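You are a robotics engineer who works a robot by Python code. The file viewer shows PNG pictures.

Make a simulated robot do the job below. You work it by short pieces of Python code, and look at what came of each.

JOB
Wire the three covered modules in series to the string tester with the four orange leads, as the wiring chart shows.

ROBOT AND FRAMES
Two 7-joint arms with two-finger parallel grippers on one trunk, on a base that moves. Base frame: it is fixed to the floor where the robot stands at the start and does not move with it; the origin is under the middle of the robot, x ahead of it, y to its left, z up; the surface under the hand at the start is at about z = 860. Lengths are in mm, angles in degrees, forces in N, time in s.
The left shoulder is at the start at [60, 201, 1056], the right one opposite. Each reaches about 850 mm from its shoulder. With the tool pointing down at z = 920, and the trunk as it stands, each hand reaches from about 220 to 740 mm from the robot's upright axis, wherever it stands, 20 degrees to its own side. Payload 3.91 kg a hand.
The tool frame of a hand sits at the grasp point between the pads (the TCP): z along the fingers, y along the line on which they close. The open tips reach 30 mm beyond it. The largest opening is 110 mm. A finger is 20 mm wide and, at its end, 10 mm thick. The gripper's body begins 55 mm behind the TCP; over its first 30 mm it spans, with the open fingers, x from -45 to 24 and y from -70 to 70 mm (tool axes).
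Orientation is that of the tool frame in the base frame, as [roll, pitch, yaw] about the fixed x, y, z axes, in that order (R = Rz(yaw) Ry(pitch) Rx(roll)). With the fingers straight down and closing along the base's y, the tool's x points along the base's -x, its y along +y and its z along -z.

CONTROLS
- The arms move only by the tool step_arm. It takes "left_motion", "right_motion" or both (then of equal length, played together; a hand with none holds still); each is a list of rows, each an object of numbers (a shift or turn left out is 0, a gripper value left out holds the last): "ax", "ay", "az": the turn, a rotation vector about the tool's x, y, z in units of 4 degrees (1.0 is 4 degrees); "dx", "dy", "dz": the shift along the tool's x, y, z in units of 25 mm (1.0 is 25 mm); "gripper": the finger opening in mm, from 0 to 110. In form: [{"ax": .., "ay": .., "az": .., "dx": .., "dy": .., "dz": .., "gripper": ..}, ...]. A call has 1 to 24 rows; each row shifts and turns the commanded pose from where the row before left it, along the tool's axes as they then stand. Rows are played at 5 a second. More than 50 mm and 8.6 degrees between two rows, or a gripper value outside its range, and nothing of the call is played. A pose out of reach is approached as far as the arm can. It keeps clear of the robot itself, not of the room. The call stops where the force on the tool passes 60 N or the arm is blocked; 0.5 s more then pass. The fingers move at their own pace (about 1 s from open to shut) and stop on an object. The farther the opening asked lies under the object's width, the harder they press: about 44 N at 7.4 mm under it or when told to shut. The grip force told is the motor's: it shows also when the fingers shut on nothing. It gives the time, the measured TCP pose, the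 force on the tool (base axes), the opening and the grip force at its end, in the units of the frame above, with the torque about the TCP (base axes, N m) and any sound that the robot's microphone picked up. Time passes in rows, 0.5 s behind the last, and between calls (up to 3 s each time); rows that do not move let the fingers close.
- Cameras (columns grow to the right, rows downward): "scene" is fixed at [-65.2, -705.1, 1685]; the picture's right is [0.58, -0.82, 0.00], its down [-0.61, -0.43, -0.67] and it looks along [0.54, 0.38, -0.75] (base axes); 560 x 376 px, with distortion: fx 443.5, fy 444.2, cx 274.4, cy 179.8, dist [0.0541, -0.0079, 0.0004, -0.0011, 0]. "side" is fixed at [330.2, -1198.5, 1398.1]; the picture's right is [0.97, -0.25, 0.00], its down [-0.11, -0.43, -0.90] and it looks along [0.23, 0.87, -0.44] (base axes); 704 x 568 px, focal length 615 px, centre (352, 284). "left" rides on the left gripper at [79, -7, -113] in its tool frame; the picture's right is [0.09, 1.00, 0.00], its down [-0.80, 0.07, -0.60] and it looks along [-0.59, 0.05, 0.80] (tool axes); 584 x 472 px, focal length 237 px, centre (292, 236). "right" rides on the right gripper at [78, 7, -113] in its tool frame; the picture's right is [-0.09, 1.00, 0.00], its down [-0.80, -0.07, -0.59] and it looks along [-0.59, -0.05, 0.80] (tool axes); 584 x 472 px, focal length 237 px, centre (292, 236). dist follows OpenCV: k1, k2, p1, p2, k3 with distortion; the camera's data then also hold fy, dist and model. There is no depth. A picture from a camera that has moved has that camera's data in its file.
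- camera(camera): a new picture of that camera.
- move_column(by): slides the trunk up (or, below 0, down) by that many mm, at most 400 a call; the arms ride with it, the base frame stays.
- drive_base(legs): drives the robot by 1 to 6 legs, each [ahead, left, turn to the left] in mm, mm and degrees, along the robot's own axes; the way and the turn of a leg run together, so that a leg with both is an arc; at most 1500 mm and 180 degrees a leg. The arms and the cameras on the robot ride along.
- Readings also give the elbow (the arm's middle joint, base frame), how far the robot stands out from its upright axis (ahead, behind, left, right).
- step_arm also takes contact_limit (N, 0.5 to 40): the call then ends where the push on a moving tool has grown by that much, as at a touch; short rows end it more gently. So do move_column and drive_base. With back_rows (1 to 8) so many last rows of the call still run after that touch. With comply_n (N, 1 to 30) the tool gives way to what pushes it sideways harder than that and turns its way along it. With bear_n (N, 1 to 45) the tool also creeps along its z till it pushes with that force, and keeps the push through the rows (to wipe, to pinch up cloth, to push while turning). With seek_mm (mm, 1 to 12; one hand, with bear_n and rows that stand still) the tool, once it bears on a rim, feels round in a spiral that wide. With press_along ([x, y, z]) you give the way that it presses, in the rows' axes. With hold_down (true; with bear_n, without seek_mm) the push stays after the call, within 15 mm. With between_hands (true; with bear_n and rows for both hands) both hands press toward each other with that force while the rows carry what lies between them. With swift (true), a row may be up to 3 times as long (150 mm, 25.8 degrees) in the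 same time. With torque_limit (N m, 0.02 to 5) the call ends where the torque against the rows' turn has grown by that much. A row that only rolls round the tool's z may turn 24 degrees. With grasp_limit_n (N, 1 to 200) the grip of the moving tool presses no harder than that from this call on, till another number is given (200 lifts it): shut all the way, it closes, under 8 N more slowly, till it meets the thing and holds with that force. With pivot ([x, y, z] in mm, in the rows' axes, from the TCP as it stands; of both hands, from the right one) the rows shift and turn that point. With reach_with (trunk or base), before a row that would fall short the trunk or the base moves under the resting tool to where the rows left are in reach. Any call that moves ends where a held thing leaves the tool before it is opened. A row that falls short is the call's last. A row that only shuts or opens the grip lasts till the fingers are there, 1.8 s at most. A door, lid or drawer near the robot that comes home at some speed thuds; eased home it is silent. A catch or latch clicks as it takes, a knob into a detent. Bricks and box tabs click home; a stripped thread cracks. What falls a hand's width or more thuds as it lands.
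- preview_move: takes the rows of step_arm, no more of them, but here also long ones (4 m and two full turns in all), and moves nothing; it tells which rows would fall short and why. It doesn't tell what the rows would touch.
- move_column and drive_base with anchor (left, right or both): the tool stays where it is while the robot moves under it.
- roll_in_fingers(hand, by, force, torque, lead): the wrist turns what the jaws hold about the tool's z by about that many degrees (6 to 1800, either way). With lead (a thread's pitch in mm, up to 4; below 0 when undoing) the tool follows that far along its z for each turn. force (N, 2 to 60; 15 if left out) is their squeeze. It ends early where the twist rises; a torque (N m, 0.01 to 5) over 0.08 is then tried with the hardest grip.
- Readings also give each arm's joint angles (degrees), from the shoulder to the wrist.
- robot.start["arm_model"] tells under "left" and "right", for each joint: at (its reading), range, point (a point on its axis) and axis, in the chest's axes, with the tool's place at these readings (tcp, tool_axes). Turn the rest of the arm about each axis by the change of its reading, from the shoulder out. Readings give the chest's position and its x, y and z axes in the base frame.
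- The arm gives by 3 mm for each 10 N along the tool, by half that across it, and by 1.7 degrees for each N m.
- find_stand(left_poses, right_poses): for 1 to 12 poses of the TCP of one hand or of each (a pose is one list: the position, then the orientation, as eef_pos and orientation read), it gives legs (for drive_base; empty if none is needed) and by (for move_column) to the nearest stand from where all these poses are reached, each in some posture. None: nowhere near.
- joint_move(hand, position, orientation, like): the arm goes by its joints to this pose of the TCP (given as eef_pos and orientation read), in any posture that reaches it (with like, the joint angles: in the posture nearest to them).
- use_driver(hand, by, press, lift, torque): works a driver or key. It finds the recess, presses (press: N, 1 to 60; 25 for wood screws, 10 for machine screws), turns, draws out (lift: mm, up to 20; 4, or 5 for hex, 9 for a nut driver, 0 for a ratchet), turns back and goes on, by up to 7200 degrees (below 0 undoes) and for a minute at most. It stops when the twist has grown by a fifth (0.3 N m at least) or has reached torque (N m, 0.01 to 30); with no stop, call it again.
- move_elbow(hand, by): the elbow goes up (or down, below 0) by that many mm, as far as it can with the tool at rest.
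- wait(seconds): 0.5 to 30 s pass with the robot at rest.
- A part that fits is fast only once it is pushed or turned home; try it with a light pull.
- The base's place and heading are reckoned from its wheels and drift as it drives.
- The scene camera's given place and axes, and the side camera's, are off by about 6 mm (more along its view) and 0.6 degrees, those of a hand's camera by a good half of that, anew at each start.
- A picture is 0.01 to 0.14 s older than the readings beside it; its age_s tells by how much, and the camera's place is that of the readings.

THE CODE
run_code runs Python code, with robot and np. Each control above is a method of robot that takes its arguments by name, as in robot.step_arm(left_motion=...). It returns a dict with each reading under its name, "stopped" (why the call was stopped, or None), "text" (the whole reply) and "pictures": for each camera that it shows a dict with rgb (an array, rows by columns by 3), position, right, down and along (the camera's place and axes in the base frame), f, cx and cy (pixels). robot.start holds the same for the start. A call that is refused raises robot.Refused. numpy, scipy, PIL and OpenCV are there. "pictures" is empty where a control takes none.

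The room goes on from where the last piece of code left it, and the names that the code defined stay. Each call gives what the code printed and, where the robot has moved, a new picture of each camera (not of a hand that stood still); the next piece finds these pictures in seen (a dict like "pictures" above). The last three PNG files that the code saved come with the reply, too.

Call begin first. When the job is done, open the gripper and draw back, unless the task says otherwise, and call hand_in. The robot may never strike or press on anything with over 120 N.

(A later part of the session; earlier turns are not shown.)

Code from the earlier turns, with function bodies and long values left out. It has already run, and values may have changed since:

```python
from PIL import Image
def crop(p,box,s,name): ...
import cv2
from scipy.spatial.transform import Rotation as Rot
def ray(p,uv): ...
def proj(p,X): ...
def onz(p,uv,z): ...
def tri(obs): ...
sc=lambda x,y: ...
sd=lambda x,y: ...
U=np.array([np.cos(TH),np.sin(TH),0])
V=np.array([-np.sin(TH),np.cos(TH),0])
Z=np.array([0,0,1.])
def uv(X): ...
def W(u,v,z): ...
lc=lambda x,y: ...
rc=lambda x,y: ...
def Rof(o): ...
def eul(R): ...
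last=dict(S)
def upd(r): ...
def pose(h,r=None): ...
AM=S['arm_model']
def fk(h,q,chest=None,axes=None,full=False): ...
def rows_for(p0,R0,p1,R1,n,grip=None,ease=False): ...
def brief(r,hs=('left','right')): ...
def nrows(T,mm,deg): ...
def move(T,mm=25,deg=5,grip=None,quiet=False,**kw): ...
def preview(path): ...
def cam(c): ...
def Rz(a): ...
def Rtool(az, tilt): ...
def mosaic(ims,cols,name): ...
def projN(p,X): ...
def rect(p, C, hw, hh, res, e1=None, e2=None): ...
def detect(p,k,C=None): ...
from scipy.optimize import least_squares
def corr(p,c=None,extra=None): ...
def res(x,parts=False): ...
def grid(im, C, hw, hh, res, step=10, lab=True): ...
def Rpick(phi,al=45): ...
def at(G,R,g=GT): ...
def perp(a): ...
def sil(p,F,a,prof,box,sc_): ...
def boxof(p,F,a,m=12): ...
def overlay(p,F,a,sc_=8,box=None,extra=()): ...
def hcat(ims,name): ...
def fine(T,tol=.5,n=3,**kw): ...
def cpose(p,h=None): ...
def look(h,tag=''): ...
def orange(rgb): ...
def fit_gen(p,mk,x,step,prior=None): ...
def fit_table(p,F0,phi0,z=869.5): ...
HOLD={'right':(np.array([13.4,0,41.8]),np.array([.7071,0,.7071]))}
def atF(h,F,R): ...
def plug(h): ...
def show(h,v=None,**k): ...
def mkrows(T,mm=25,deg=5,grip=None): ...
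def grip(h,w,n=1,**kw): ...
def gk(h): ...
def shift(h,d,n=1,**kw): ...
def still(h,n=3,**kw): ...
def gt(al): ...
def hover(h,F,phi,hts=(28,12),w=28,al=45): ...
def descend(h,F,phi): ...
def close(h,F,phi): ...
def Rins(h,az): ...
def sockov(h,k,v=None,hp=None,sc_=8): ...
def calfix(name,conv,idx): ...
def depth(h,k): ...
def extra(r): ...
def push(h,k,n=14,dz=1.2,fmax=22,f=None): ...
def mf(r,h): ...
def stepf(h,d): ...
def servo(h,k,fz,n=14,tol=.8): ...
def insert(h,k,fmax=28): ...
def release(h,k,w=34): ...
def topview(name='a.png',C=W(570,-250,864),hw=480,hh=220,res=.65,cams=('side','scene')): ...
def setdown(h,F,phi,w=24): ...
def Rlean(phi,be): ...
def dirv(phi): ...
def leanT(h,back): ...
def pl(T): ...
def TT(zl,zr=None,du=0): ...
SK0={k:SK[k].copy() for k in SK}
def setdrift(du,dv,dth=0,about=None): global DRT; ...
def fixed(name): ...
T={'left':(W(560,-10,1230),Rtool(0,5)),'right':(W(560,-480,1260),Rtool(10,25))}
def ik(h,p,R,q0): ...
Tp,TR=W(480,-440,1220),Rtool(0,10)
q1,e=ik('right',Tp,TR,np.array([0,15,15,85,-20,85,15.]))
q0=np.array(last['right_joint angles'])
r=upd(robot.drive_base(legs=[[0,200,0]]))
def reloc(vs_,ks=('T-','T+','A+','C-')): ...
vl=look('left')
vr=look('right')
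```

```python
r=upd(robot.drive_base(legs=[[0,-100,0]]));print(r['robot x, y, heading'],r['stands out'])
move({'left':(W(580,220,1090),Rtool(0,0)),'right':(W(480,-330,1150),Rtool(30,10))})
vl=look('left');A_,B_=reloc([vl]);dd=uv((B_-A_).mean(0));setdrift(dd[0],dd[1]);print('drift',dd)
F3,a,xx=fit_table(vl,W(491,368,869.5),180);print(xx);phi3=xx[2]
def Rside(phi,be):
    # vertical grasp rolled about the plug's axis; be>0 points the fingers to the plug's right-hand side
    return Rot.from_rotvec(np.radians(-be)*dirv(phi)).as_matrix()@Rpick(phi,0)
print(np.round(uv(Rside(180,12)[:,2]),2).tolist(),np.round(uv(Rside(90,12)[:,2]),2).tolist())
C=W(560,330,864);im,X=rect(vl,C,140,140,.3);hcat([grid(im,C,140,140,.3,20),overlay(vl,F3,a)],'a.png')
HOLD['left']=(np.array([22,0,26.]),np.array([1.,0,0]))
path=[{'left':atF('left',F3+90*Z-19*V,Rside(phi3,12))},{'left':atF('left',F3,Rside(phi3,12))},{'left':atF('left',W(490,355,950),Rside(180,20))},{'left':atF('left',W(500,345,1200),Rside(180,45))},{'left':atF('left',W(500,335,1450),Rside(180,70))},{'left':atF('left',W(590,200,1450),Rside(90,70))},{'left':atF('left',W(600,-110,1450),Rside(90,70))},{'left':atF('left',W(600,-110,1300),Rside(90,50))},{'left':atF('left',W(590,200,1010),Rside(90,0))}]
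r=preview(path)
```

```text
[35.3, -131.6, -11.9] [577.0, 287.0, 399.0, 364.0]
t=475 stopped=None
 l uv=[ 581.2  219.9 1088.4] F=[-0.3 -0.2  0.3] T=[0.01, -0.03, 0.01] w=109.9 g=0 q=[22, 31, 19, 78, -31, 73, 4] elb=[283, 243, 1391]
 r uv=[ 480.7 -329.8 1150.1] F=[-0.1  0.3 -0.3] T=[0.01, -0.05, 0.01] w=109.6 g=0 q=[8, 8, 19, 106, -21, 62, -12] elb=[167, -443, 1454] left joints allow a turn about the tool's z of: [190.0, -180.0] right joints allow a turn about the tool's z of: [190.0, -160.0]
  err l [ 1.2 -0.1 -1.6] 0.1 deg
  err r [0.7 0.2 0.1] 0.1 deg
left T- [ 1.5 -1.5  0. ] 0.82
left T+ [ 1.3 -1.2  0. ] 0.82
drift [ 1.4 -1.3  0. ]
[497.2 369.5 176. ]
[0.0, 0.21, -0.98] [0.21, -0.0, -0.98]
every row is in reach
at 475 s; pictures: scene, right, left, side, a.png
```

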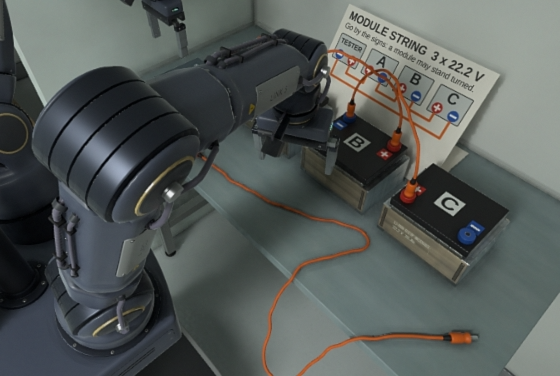

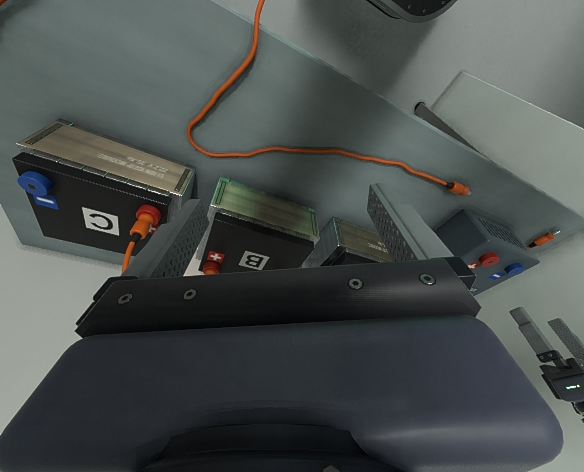

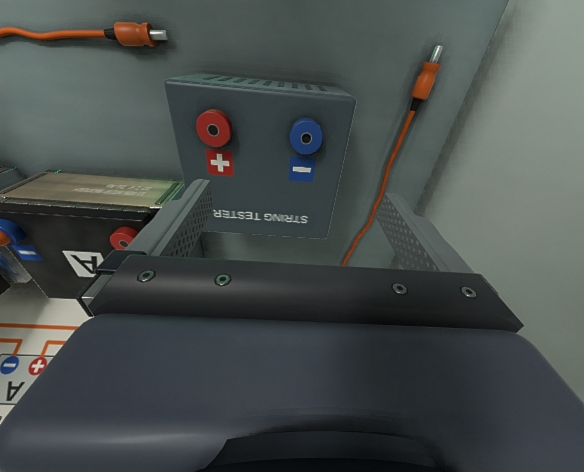

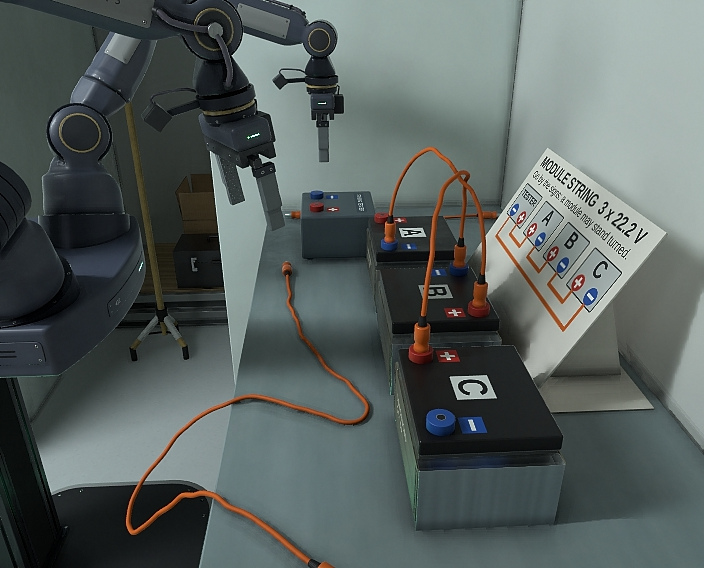

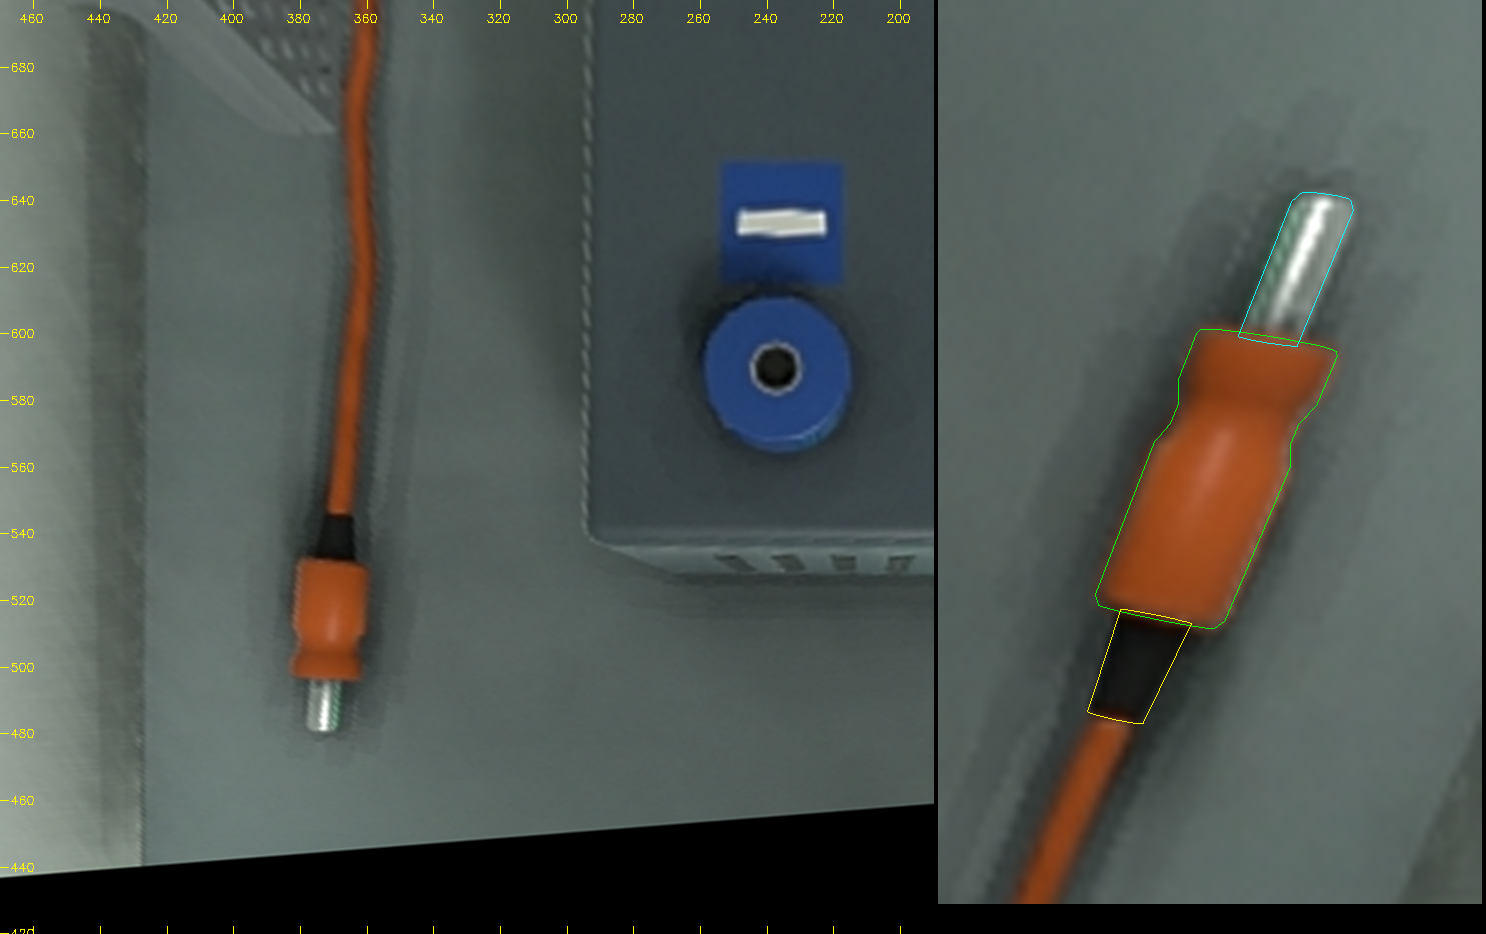

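```python
def sideT(back,be=12):
    R=Rside(phi3,be);return {'left':at(F3-22*dirv(phi3)-back*R[:,2],R,np.array([0,0,25.7]))}
move(sideT(170),mm=20,grip={'left':36},contact_limit=8)
r=move(sideT(70),mm=15,contact_limit=5)
if not r['stopped']:
    v=look('left');F3,a,xx=fit_table(v,F3,phi3);phi3=xx[2];print(xx)
    r=move(sideT(22),mm=10,grip={'left':25},contact_limit=5)
    v=look('left');F3,a,xx=fit_table(v,F3,phi3);phi3=xx[2];print(xx)
    print(r['stands out']);hcat([overlay(v,F3,a)],'b.png')
```

```text
t=480 stopped=None
 l uv=[ 515.4  327.6 1061.1] F=[-0.  -0.3  0.6] T=[0.0, 0.01, -0.02] w=35.9 g=0 q=[32, 24, 15, 90, -41, 62, -4] elb=[237, 254, 1403] left joints allow a turn about the tool's z of: [180.0, -250.0]
  err l [-0.9  0.3  0.2] 0.3 deg
t=485 stopped=None
 l uv=[518.7 348.2 962.4] F=[-0.   0.5 -0.1] T=[-0.02, 0.01, -0.01] w=35.9 g=0 q=[34, 34, 10, 92, -47, 49, 0] elb=[275, 276, 1366] left joints allow a turn about the tool's z of: [180.0, -250.0]
  err l [ 0.9  0.2 -0.7] 0.0 deg
[498.2 368.8 175.5]
t=487 stopped=None
 l uv=[519.4 356.  918.4] F=[ 0.6 -0.2  1. ] T=[-0.03, -0.01, -0.01] w=24.9 g=0 q=[35, 39, 8, 91, -50, 43, 1] elb=[295, 285, 1342] left joints allow a turn about the tool's z of: [180.0, -250.0]
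  err l [ 0.1 -1.2  2.2] 0.3 deg
[498.6 368.9 175.2]
[503.0, 287.0, 522.0, 392.0]
at 487 s; pictures: scene, left, side, b.png
```

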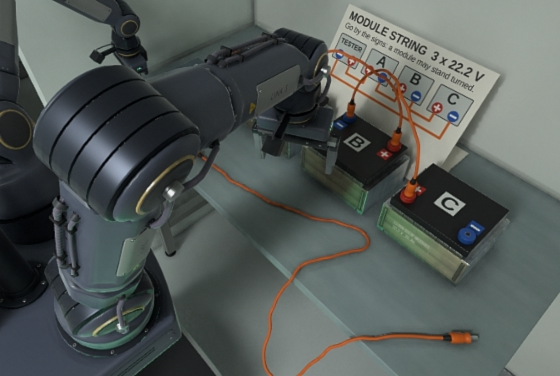

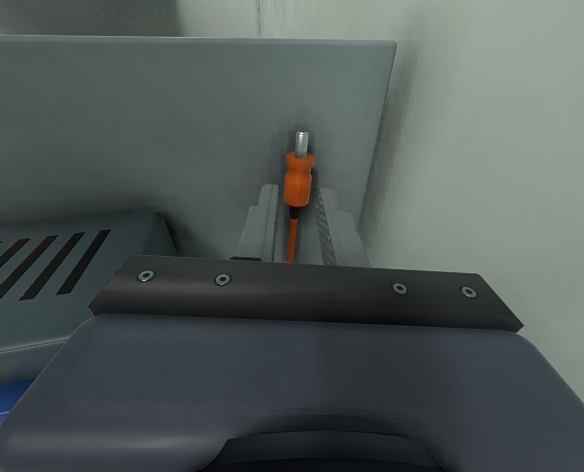

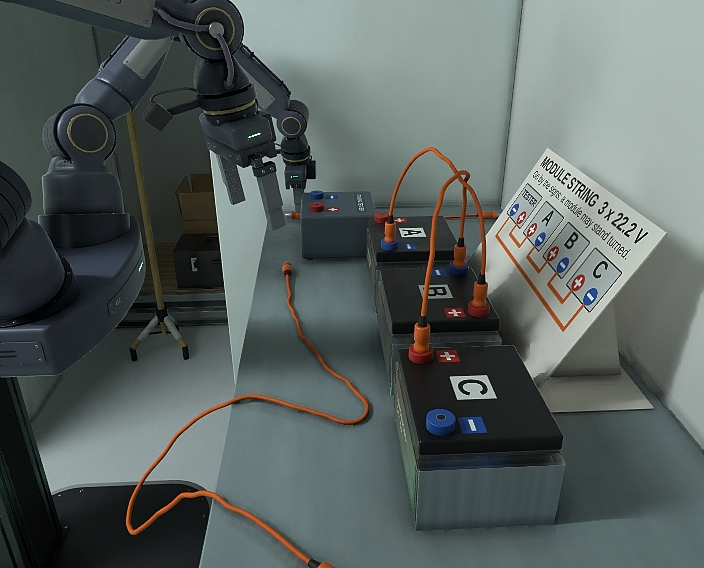

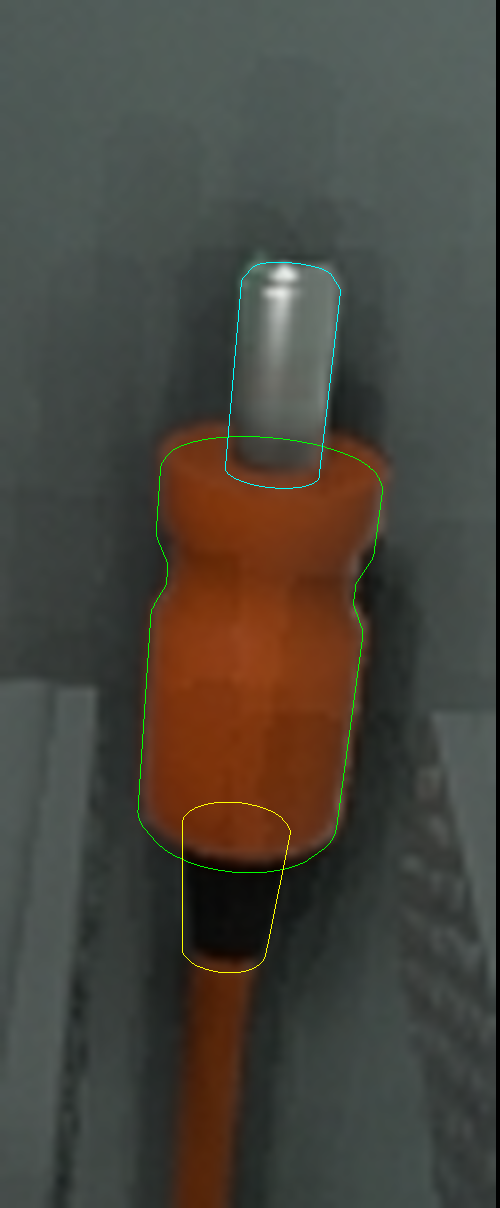

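```python
h='left'
move(sideT(8),mm=5,contact_limit=4,quiet=True)
v=look(h);F3,a,xx=fit_table(v,F3,phi3);phi3=xx[2]
r=move(sideT(0),mm=1.5,contact_limit=4,quiet=True)
for i in range(4):
    f=mf(still(h,3),h) if i==0 else stepf(h,0.7*pose(h)[1][:,2])[1];print(uv(f))
    if np.linalg.norm(f)>1.5: break
v=look(h);F,a,xx=fit_table(v,F3,phi3);p,R=pose(h);Ft=R.T@(F-p);print(Ft);Ft[1]=0;HOLD[h]=(Ft,np.array([1.,0,0]))
grip(h,0,3);r=still(h,3);print(r[h+'_gripper_width'],r[h+'_gripper_force'])
move({h:(pose(h)[0]-14*pose(h)[1][:,2],pose(h)[1])},mm=4)
ims=[show(h,sc_=5)]
move({'left':atF('left',W(490,358,990),Rside(178,14)),'right':(W(440,-300,1080),Rtool(50,35))},mm=10,deg=3)
move({'left':atF('left',W(490,348,1150),Rside(180,38))},mm=10,deg=3)
ims.append(show(h,sc_=5));hcat(ims,'c.png')
```

```text
[-0.   0.3  0.2]
[-0.5  0.2  1.9]
[22.5  0.  25.1]
17.3 43.7
t=495 stopped=None
 l uv=[520.3 358.9 907.4] F=[0.5 0.3 0.3] T=[0.02, -0.02, 0.01] w=17.3 g=44 q=[36, 41, 9, 90, -52, 43, 1] elb=[299, 291, 1334] left joints allow a turn about the tool's z of: [180.0, -250.0]
  err l [ 1.2 -0.1 -2.3] 0.1 deg
t=497 stopped=None
 l uv=[ 512.6  350.1 1015.1] F=[0.1 0.1 0.1] T=[0.0, 0.0, -0.02] w=17.3 g=44 q=[33, 28, 11, 92, -46, 54, 0] elb=[252, 266, 1389]
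 r uv=[ 440.6 -300.9 1080. ] F=[0.6 0.4 0.4] T=[-0.02, -0.01, 0.01] w=109.6 g=0 q=[21, 2, 16, 130, 19, 28, -75] elb=[136, -439, 1453] left joints allow a turn about the tool's z of: [180.0, -250.0] right joints allow a turn about the tool's z of: [250.0, -100.0]
  err l [ 0.4 -1.   0.7] 0.1 deg
  err r [ 0.6 -0.9  0. ] 0.5 deg
t=501 stopped=None
 l uv=[ 510.7  332.3 1170.2] F=[ 0.3  0.6 -0.3] T=[0.01, 0.03, -0.04] w=17.3 g=44 q=[14, 16, 8, 92, -63, 76, 13] elb=[217, 216, 1432] left joints allow a turn about the tool's z of: [180.0, -160.0]
  err l [-1.7 -0.3  0.4] 0.2 deg
at 501 s; pictures: scene, right, left, side, c.png
```

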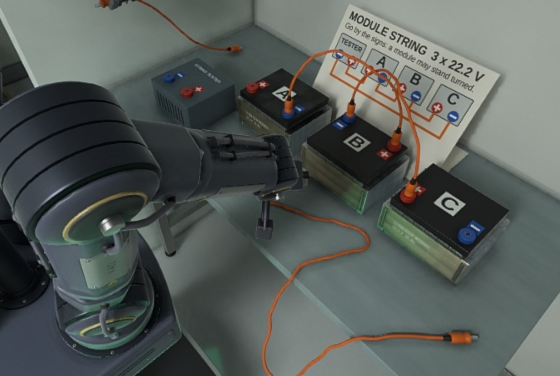

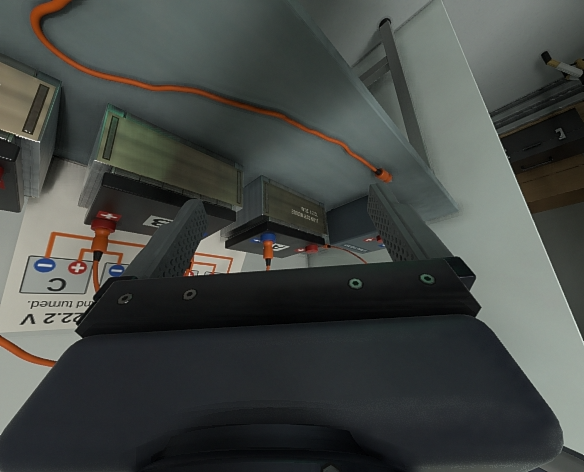

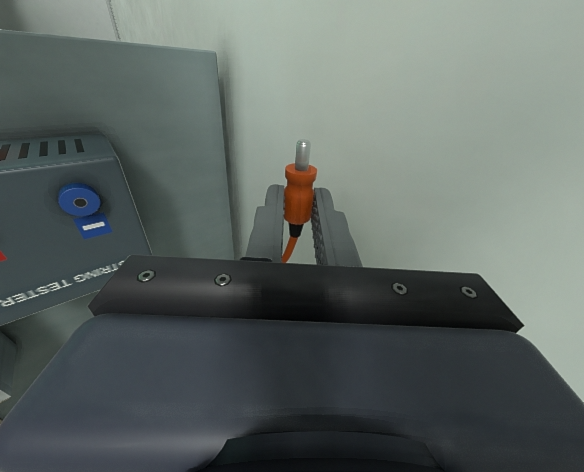

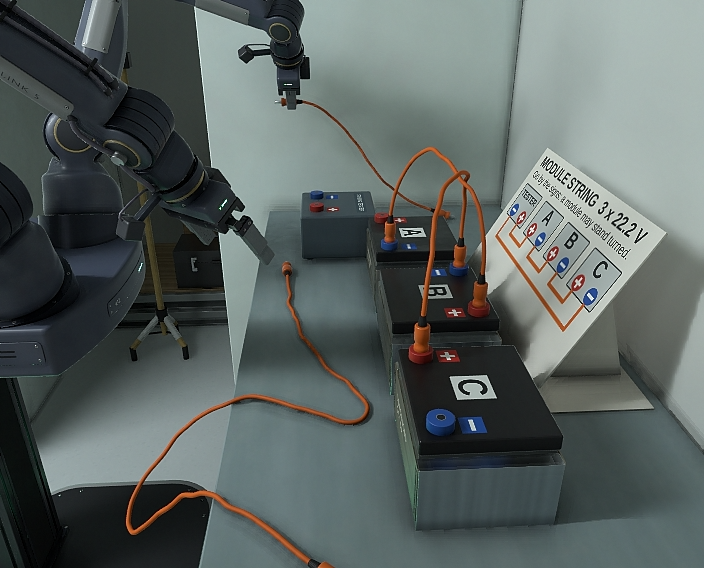

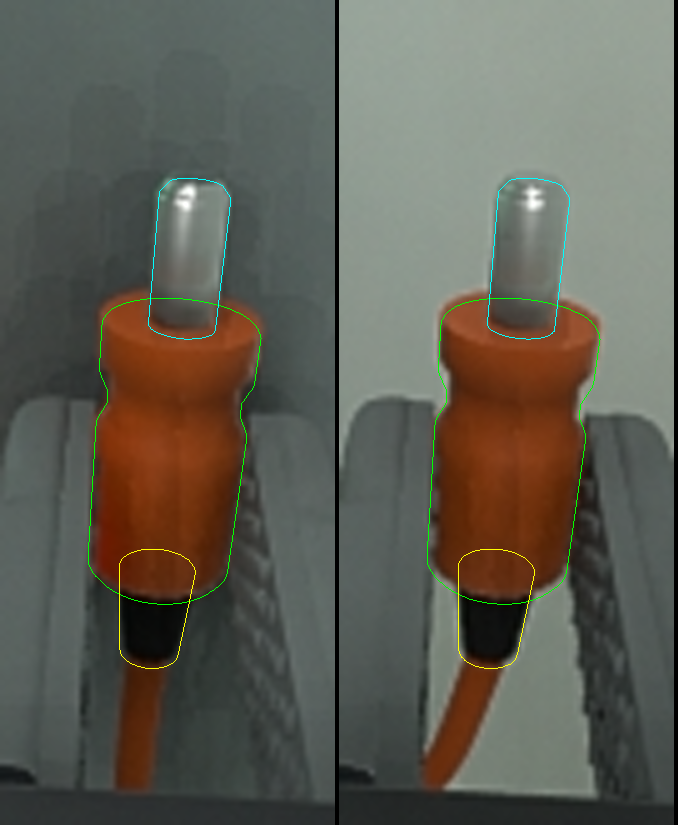

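```python
Ta={'left':atF('left',W(510,342,1340),Rside(180,58))};Tb={'left':atF('left',W(510,335,1500),Rside(180,72))}
r=preview([Ta,Tb,{'left':atF('left',W(590,200,1500),Rside(90,72))},{'left':atF('left',W(590,-150,1500),Rside(90,72))}])
if 'short' not in r['text']:
    move(Ta,mm=8,deg=3);move(Tb,mm=8,deg=3);r=upd(robot.wait(seconds=3));print(r['stands out'])
```

```text
every row is in reach
t=506 stopped=None
 l uv=[ 533.5  318.9 1351.1] F=[-0.1 -0.  -1. ] T=[-0.01, 0.04, -0.02] w=17.3 g=44 q=[1, 18, 11, 72, -82, 100, 1] elb=[222, 192, 1440] left joints allow a turn about the tool's z of: [170.0, -170.0]
  err l [ 1.1 -1.8 -2.2] 0.3 deg
t=511 stopped=None
 l uv=[ 530.1  312.6 1508.4] F=[-0.3 -0.5 -0.2] T=[0.0, 0.04, -0.02] w=17.3 g=44 q=[-12, 23, 7, 46, -101, 105, -22] elb=[252, 163, 1436] left joints allow a turn about the tool's z of: [150.0, -190.0]
  err l [-2.3  1.5  0.6] 0.1 deg
[518.0, 287.0, 469.0, 388.0]
at 514 s; pictures: scene, left, side
```

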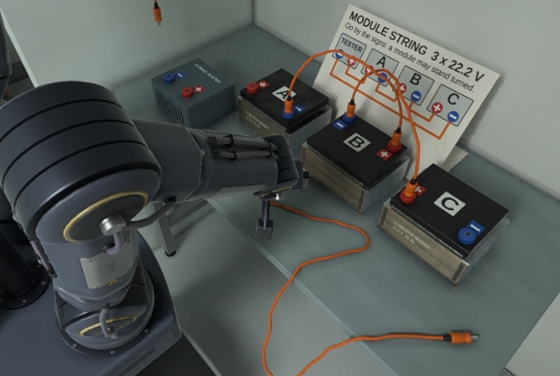

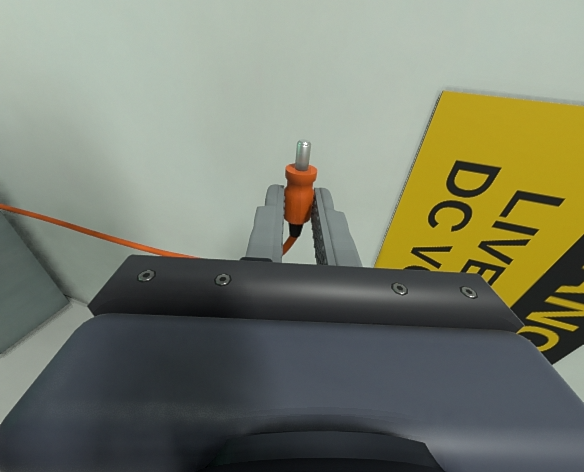

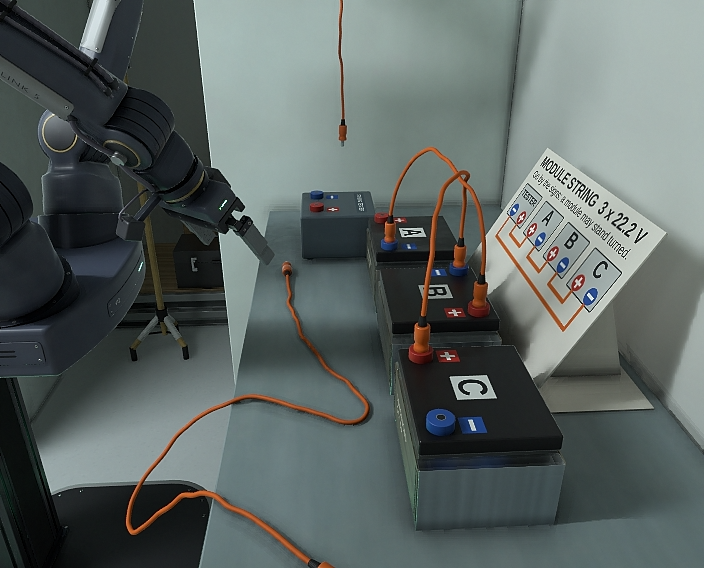

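```python
vs=fixed('side');vc=fixed('scene')
X,e=tri([(vs,(343,146)),(vc,(160,24))]);print('tip',uv(X),e,'held',uv(plug('left')[0]))
T={'right':(W(480,-180,1330),Rtool(78,80))}
r=preview([T])
if 'short' not in r['text']:
    move(T);vr=look('right')
    C=W(600,436,1650);im,X=rect(vr,C,400,300,.7,e1=U,e2=-Z);Image.fromarray(im).save('a.png')
```

```text
tip [ 629.4  344.8 1048. ] [1.4 1.4] held [ 507.5  336.4 1500.5]
every row is in reach
t=517 stopped=None
 r uv=[ 477.4 -179.6 1330.2] F=[ 0.2 -0.4  0.6] T=[0.04, 0.0, -0.02] w=109.6 g=0 q=[14, 4, 20, 106, 65, 64, -104] elb=[142, -443, 1454] right joints allow a turn about the tool's z of: [270.0, -70.0]
  err r [-2.6  0.4  0.2] 0.5 deg
at 517 s; pictures: scene, right, side, a.png
```

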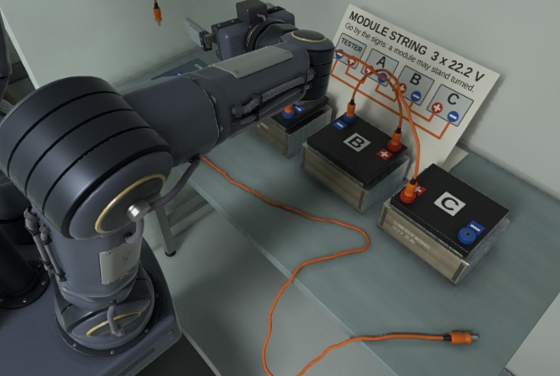

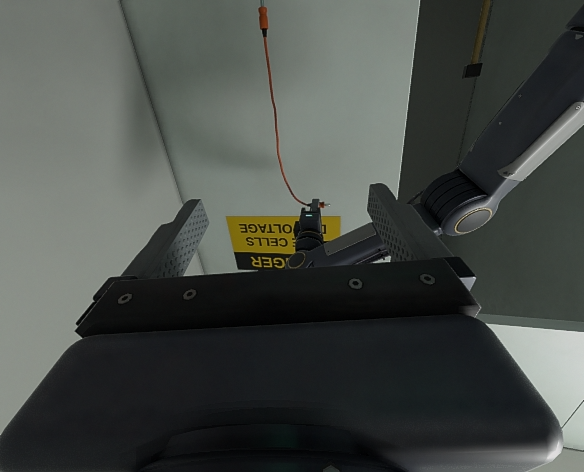

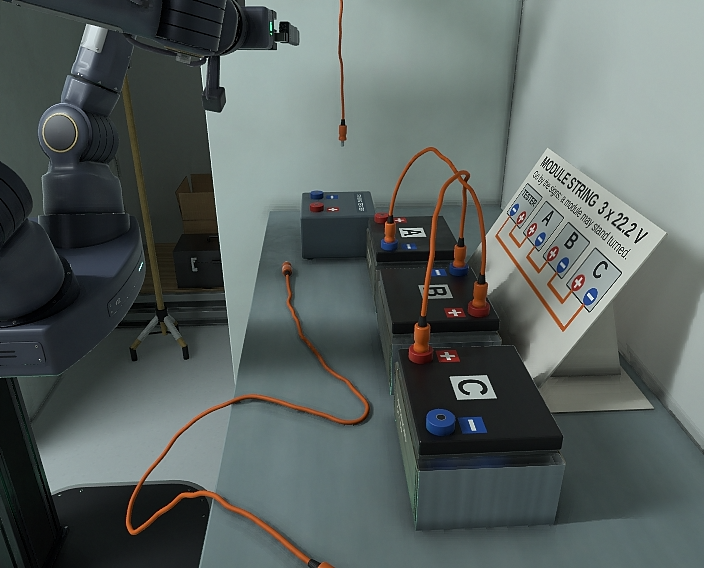

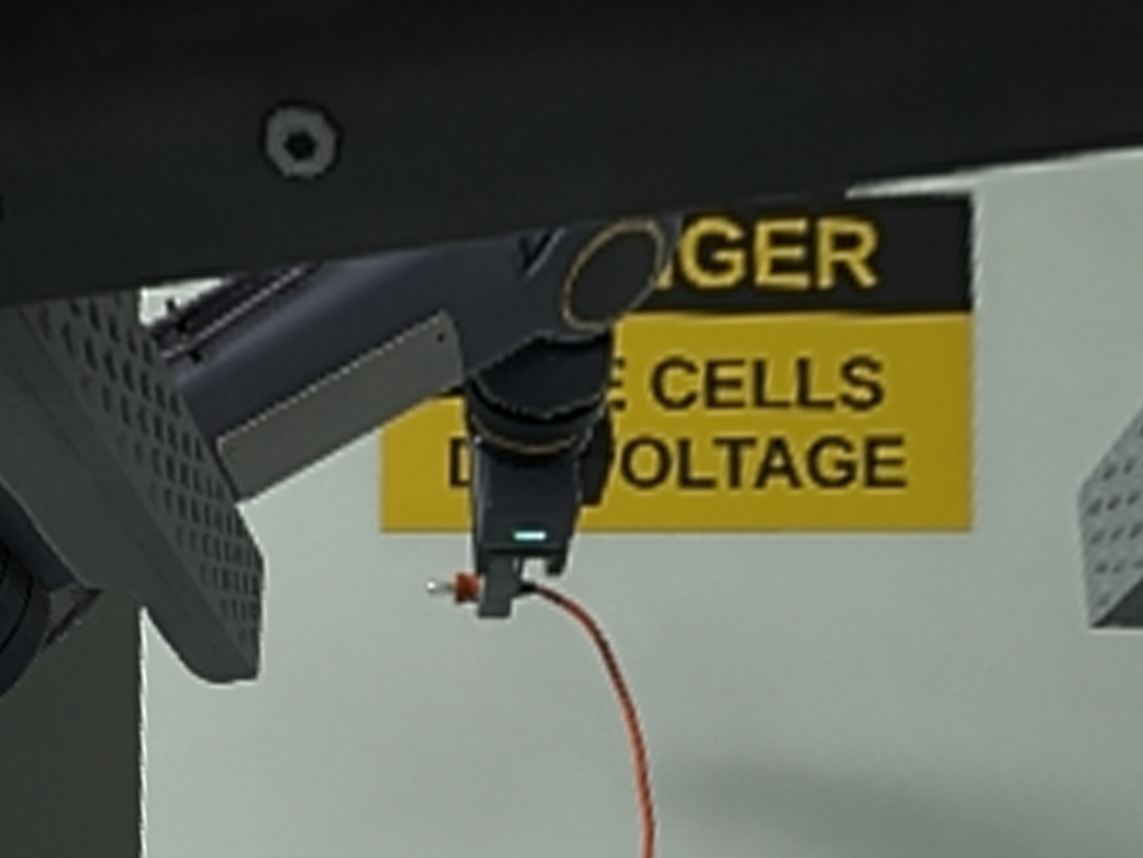

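```python
move({'right':(W(430,-440,1120),Rtool(45,25))})
move({'left':atF('left',W(560,200,1500),Rside(90,72))},mm=8,deg=2.5)
move({'left':atF('left',W(585,-140,1480),Rside(90,70))},mm=10,deg=2.5)
upd(robot.wait(seconds=3))
```

```text
t=520 stopped=None
 r uv=[ 430.9 -440.9 1120.3] F=[-0.  -0.4  0.4] T=[0.02, 0.0, 0.01] w=109.6 g=0 q=[30, -3, 6, 115, 7, 52, -76] elb=[103, -429, 1457] right joints allow a turn about the tool's z of: [250.0, -90.0]
  err r [ 0.9 -0.9  0.3] 0.3 deg
t=528 stopped=None
 l uv=[ 535.7  180.1 1509.1] F=[-0.1 -0.4 -0.5] T=[0.05, 0.01, -0.01] w=17.3 g=44 q=[-18, -11, -3, 80, -31, 43, -81] elb=[58, 214, 1444] left joints allow a turn about the tool's z of: [90.0, -310.0]
  err l [-0.4  2.5  1.3] 0.3 deg
t=537 stopped=None
 l uv=[ 561.4 -163.7 1487.7] F=[ 0.  -0.2 -0.4] T=[0.02, 0.01, 0.03] w=17.3 g=44 q=[-40, 26, 27, 66, -82, 73, -28] elb=[233, 97, 1454] left joints allow a turn about the tool's z of: [140.0, -200.0]
  err l [-0.1 -1.2 -0.9] 0.1 deg
at 540 s; pictures: scene, right, left, side
```

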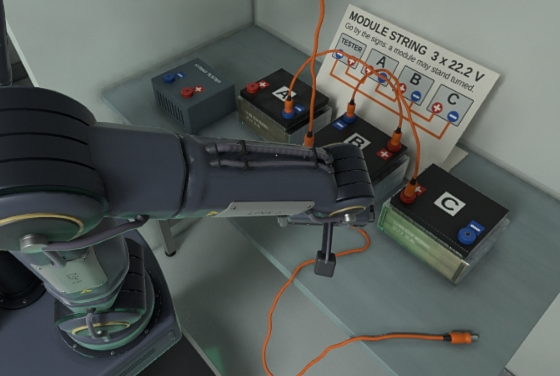

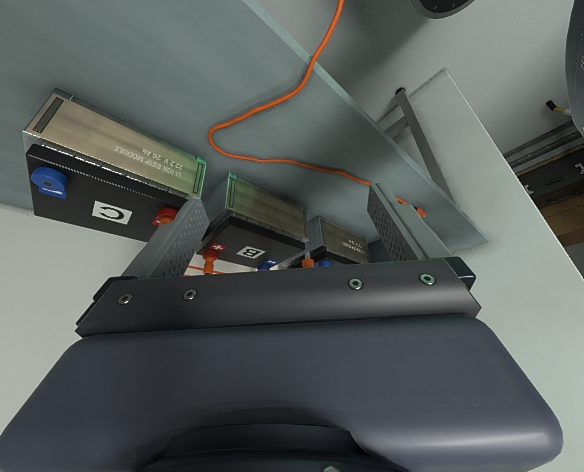

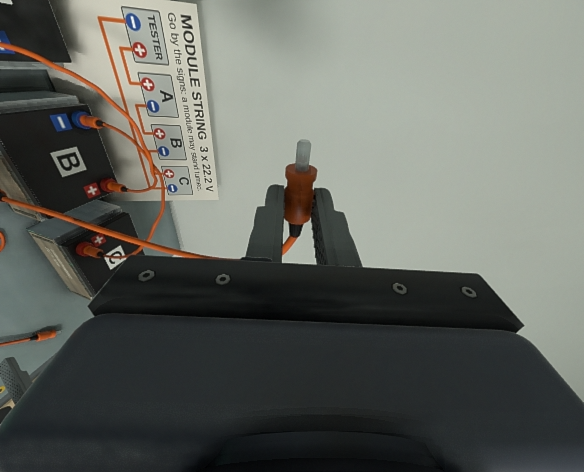

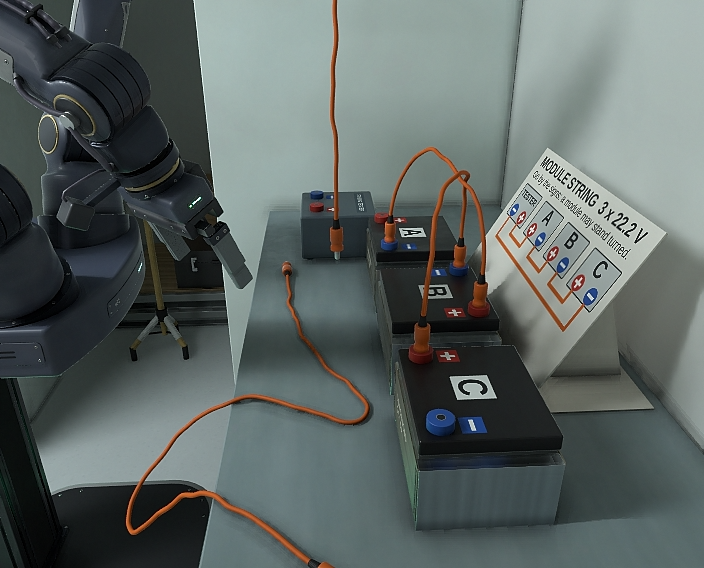

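```python
vs=fixed('side');vr=look('right')
X,e=tri([(vs,(337,260)),(vr,(305,239))]);off=uv(X-plug('left')[0]);print('tip',uv(X),e,'offset',off)
u_=596-off[0];v_=-255-off[1];z_=858-off[2]
path=[atF('left',W(u_,v_,z_),Rside(90,48)),atF('left',W(596,v_+110,z_-50),Rside(90,40)),atF('left',W(596,v_+230,z_-140),Rside(90,22)),atF('left',W(594,205,1050),Rside(90,0))]
r=preview([{'left':T} for T in path])
sp=[]
if 'short' not in r['text']:
    for T in path[:3]:
        move({'left':T},mm=8,deg=2.5);sp.append(cam('side')['rgb'][100:450,220:450])
    hcat([cv2.resize(s,None,fx=2,fy=2) for s in sp],'a.png')
```

```text
tip [ 592.  -262.3 1012.5] [9.9 9.9] offset [   6.9 -121.3 -466.6]
every row is in reach
t=544 stopped=None
 l uv=[ 571.3 -156.8 1341.3] F=[-0.1  0.7 -0.9] T=[0.04, 0.01, 0.0] w=17.3 g=44 q=[-31, 28, 27, 76, -65, 72, -27] elb=[256, 108, 1446] left joints allow a turn about the tool's z of: [140.0, -200.0]
  err l [ 0.9 -0.7 -0.1] 0.3 deg
t=548 stopped=None
 l uv=[ 580.1  -44.2 1293.9] F=[ 0.3 -0.4 -0.6] T=[0.02, -0.03, -0.02] w=17.3 g=44 q=[-13, 18, 28, 87, -53, 63, -39] elb=[219, 169, 1448] left joints allow a turn about the tool's z of: [140.0, -220.0]
  err l [0.2 2.  0. ] 0.3 deg
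t=552 stopped=None
 l uv=[ 587.2   73.  1207.7] F=[ 0.2  1.1 -0.8] T=[-0.01, 0.02, 0.01] w=17.3 g=44 q=[5, 18, 24, 88, -37, 63, -63] elb=[226, 198, 1436] left joints allow a turn about the tool's z of: [120.0, -250.0]
  err l [ 0.6 -0.8 -0.2] 0.4 deg
at 552 s; pictures: scene, left, side, a.png
```

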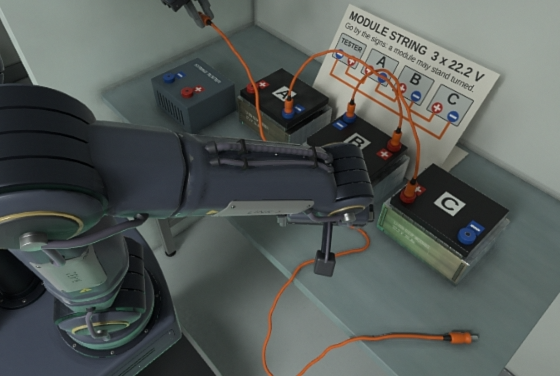

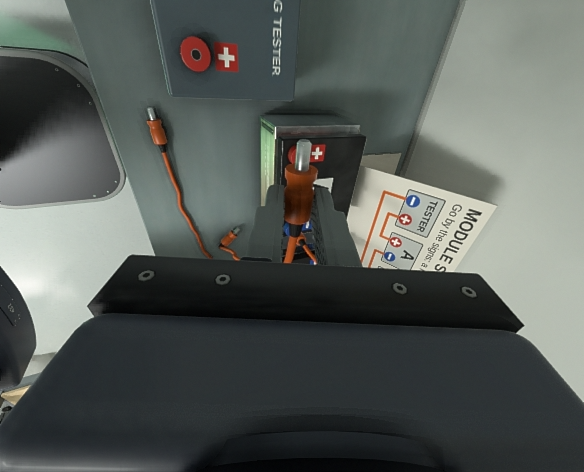

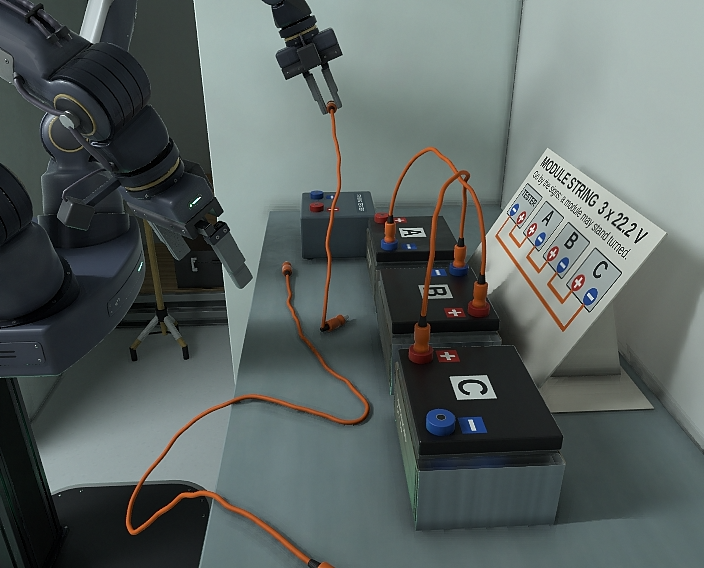

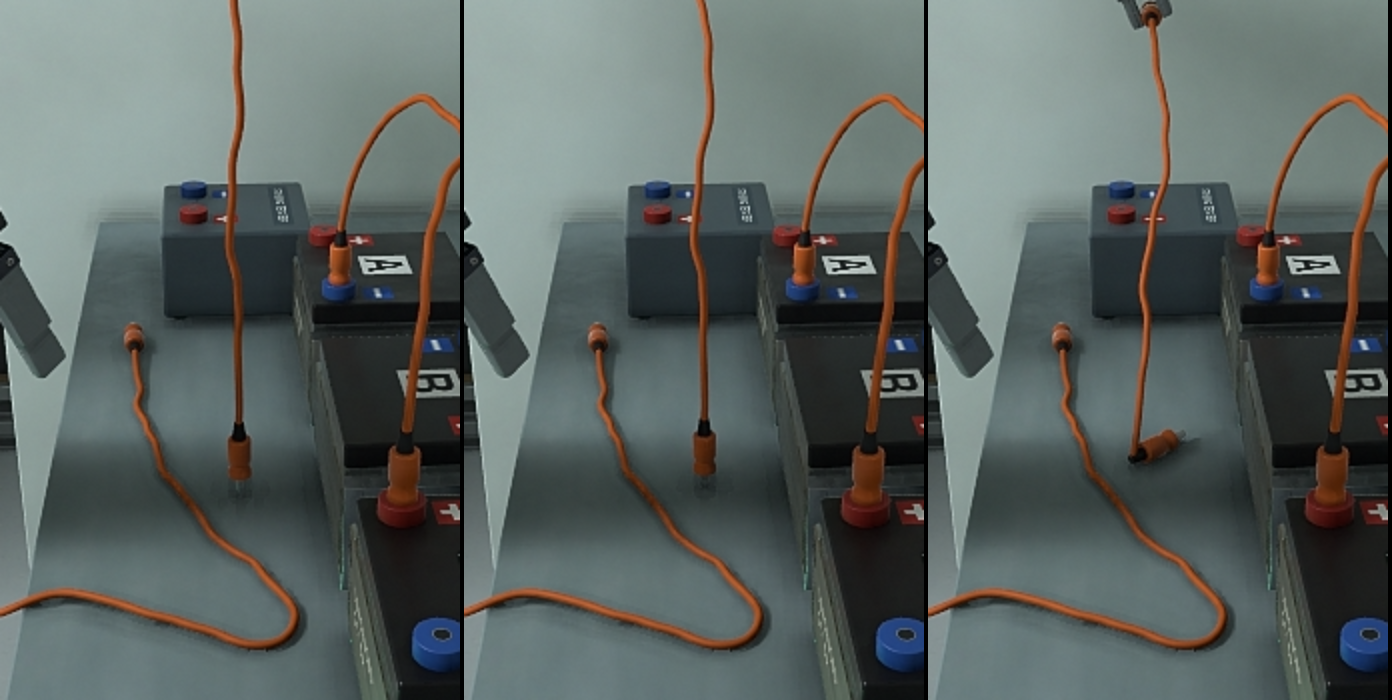

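```python
sp=[]
for T in(atF('left',W(594,185,1130),Rside(90,10)),atF('left',W(594,265,1060),Rside(90,0))):
    r=move({'left':T},mm=8,deg=2.5,contact_limit=6);sp.append(cam('side')['rgb'][100:450,220:450])
    if r['stopped']: break
hcat([cv2.resize(s,None,fx=2,fy=2) for s in sp],'b.png');print(r['stands out'])
```

```text
t=557 stopped=None
 l uv=[ 590.3  162.3 1154.8] F=[ 0.6  0.3 -0.3] T=[0.03, -0.03, 0.0] w=17.3 g=45 q=[15, 24, 21, 82, -31, 69, -79] elb=[252, 220, 1415] left joints allow a turn about the tool's z of: [100.0, -310.0]
  err l [ 0.6 -0.3  0.1] 0.3 deg
t=562 stopped=None
 l uv=[ 594.8  242.6 1085.3] F=[-0.3 -0.4  1.1] T=[-0.01, 0.03, 0.02] w=17.3 g=44 q=[24, 33, 19, 73, -32, 74, -89] elb=[293, 247, 1375] left joints allow a turn about the tool's z of: [90.0, -310.0]
  err l [0.8 0.  0.2] 0.3 deg
[589.0, 287.0, 467.0, 441.0]
at 562 s; pictures: scene, left, side, b.png
```

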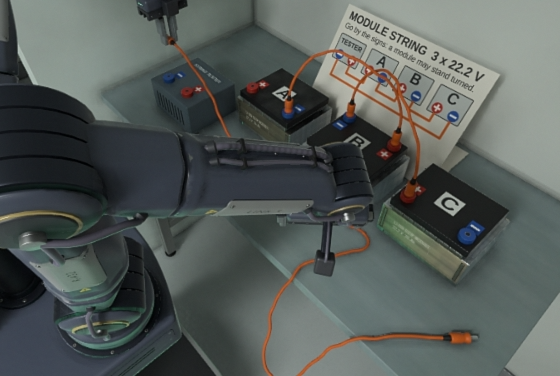

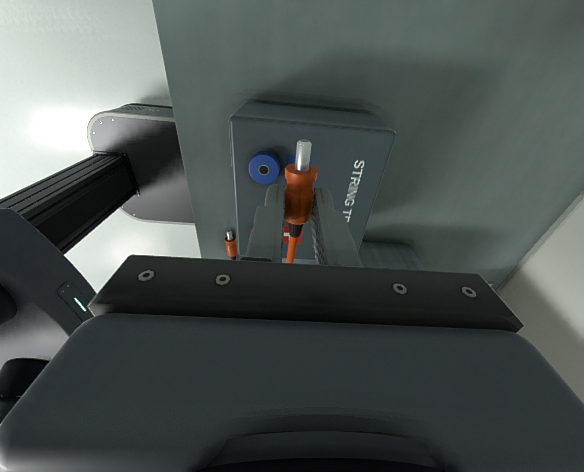

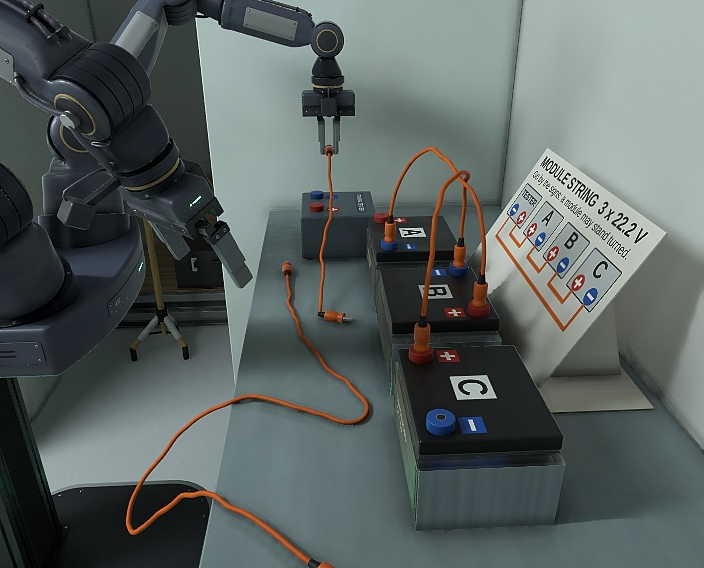

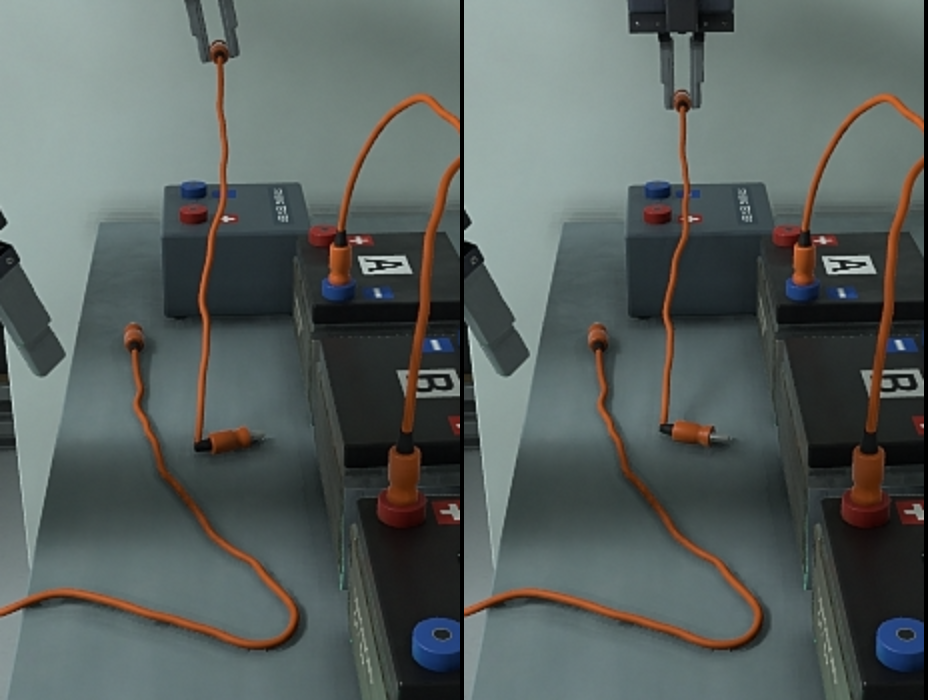

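```python
T={'right':(W(560,-190,990),Rtool(60,0))}
r=preview([T])
if 'short' not in r['text']:
    move(T,mm=20);vr=look('right')
    C=W(580,-130,867);im,X=rect(vr,C,110,80,.2);Image.fromarray(grid(im,C,110,80,.2,10)).save('a.png')
```

```text
every row is in reach
t=566 stopped=None
 r uv=[ 559.6 -190.3  989.2] F=[ 0.2 -0.3  0.5] T=[-0.03, 0.04, 0.01] w=109.6 g=0 q=[-9, 47, 14, 90, -35, 57, -18] elb=[364, -370, 1368] right joints allow a turn about the tool's z of: [260.0, -170.0]
  err r [-0.4 -0.3 -0.8] 0.3 deg
at 566 s; pictures: scene, right, side, a.png
```

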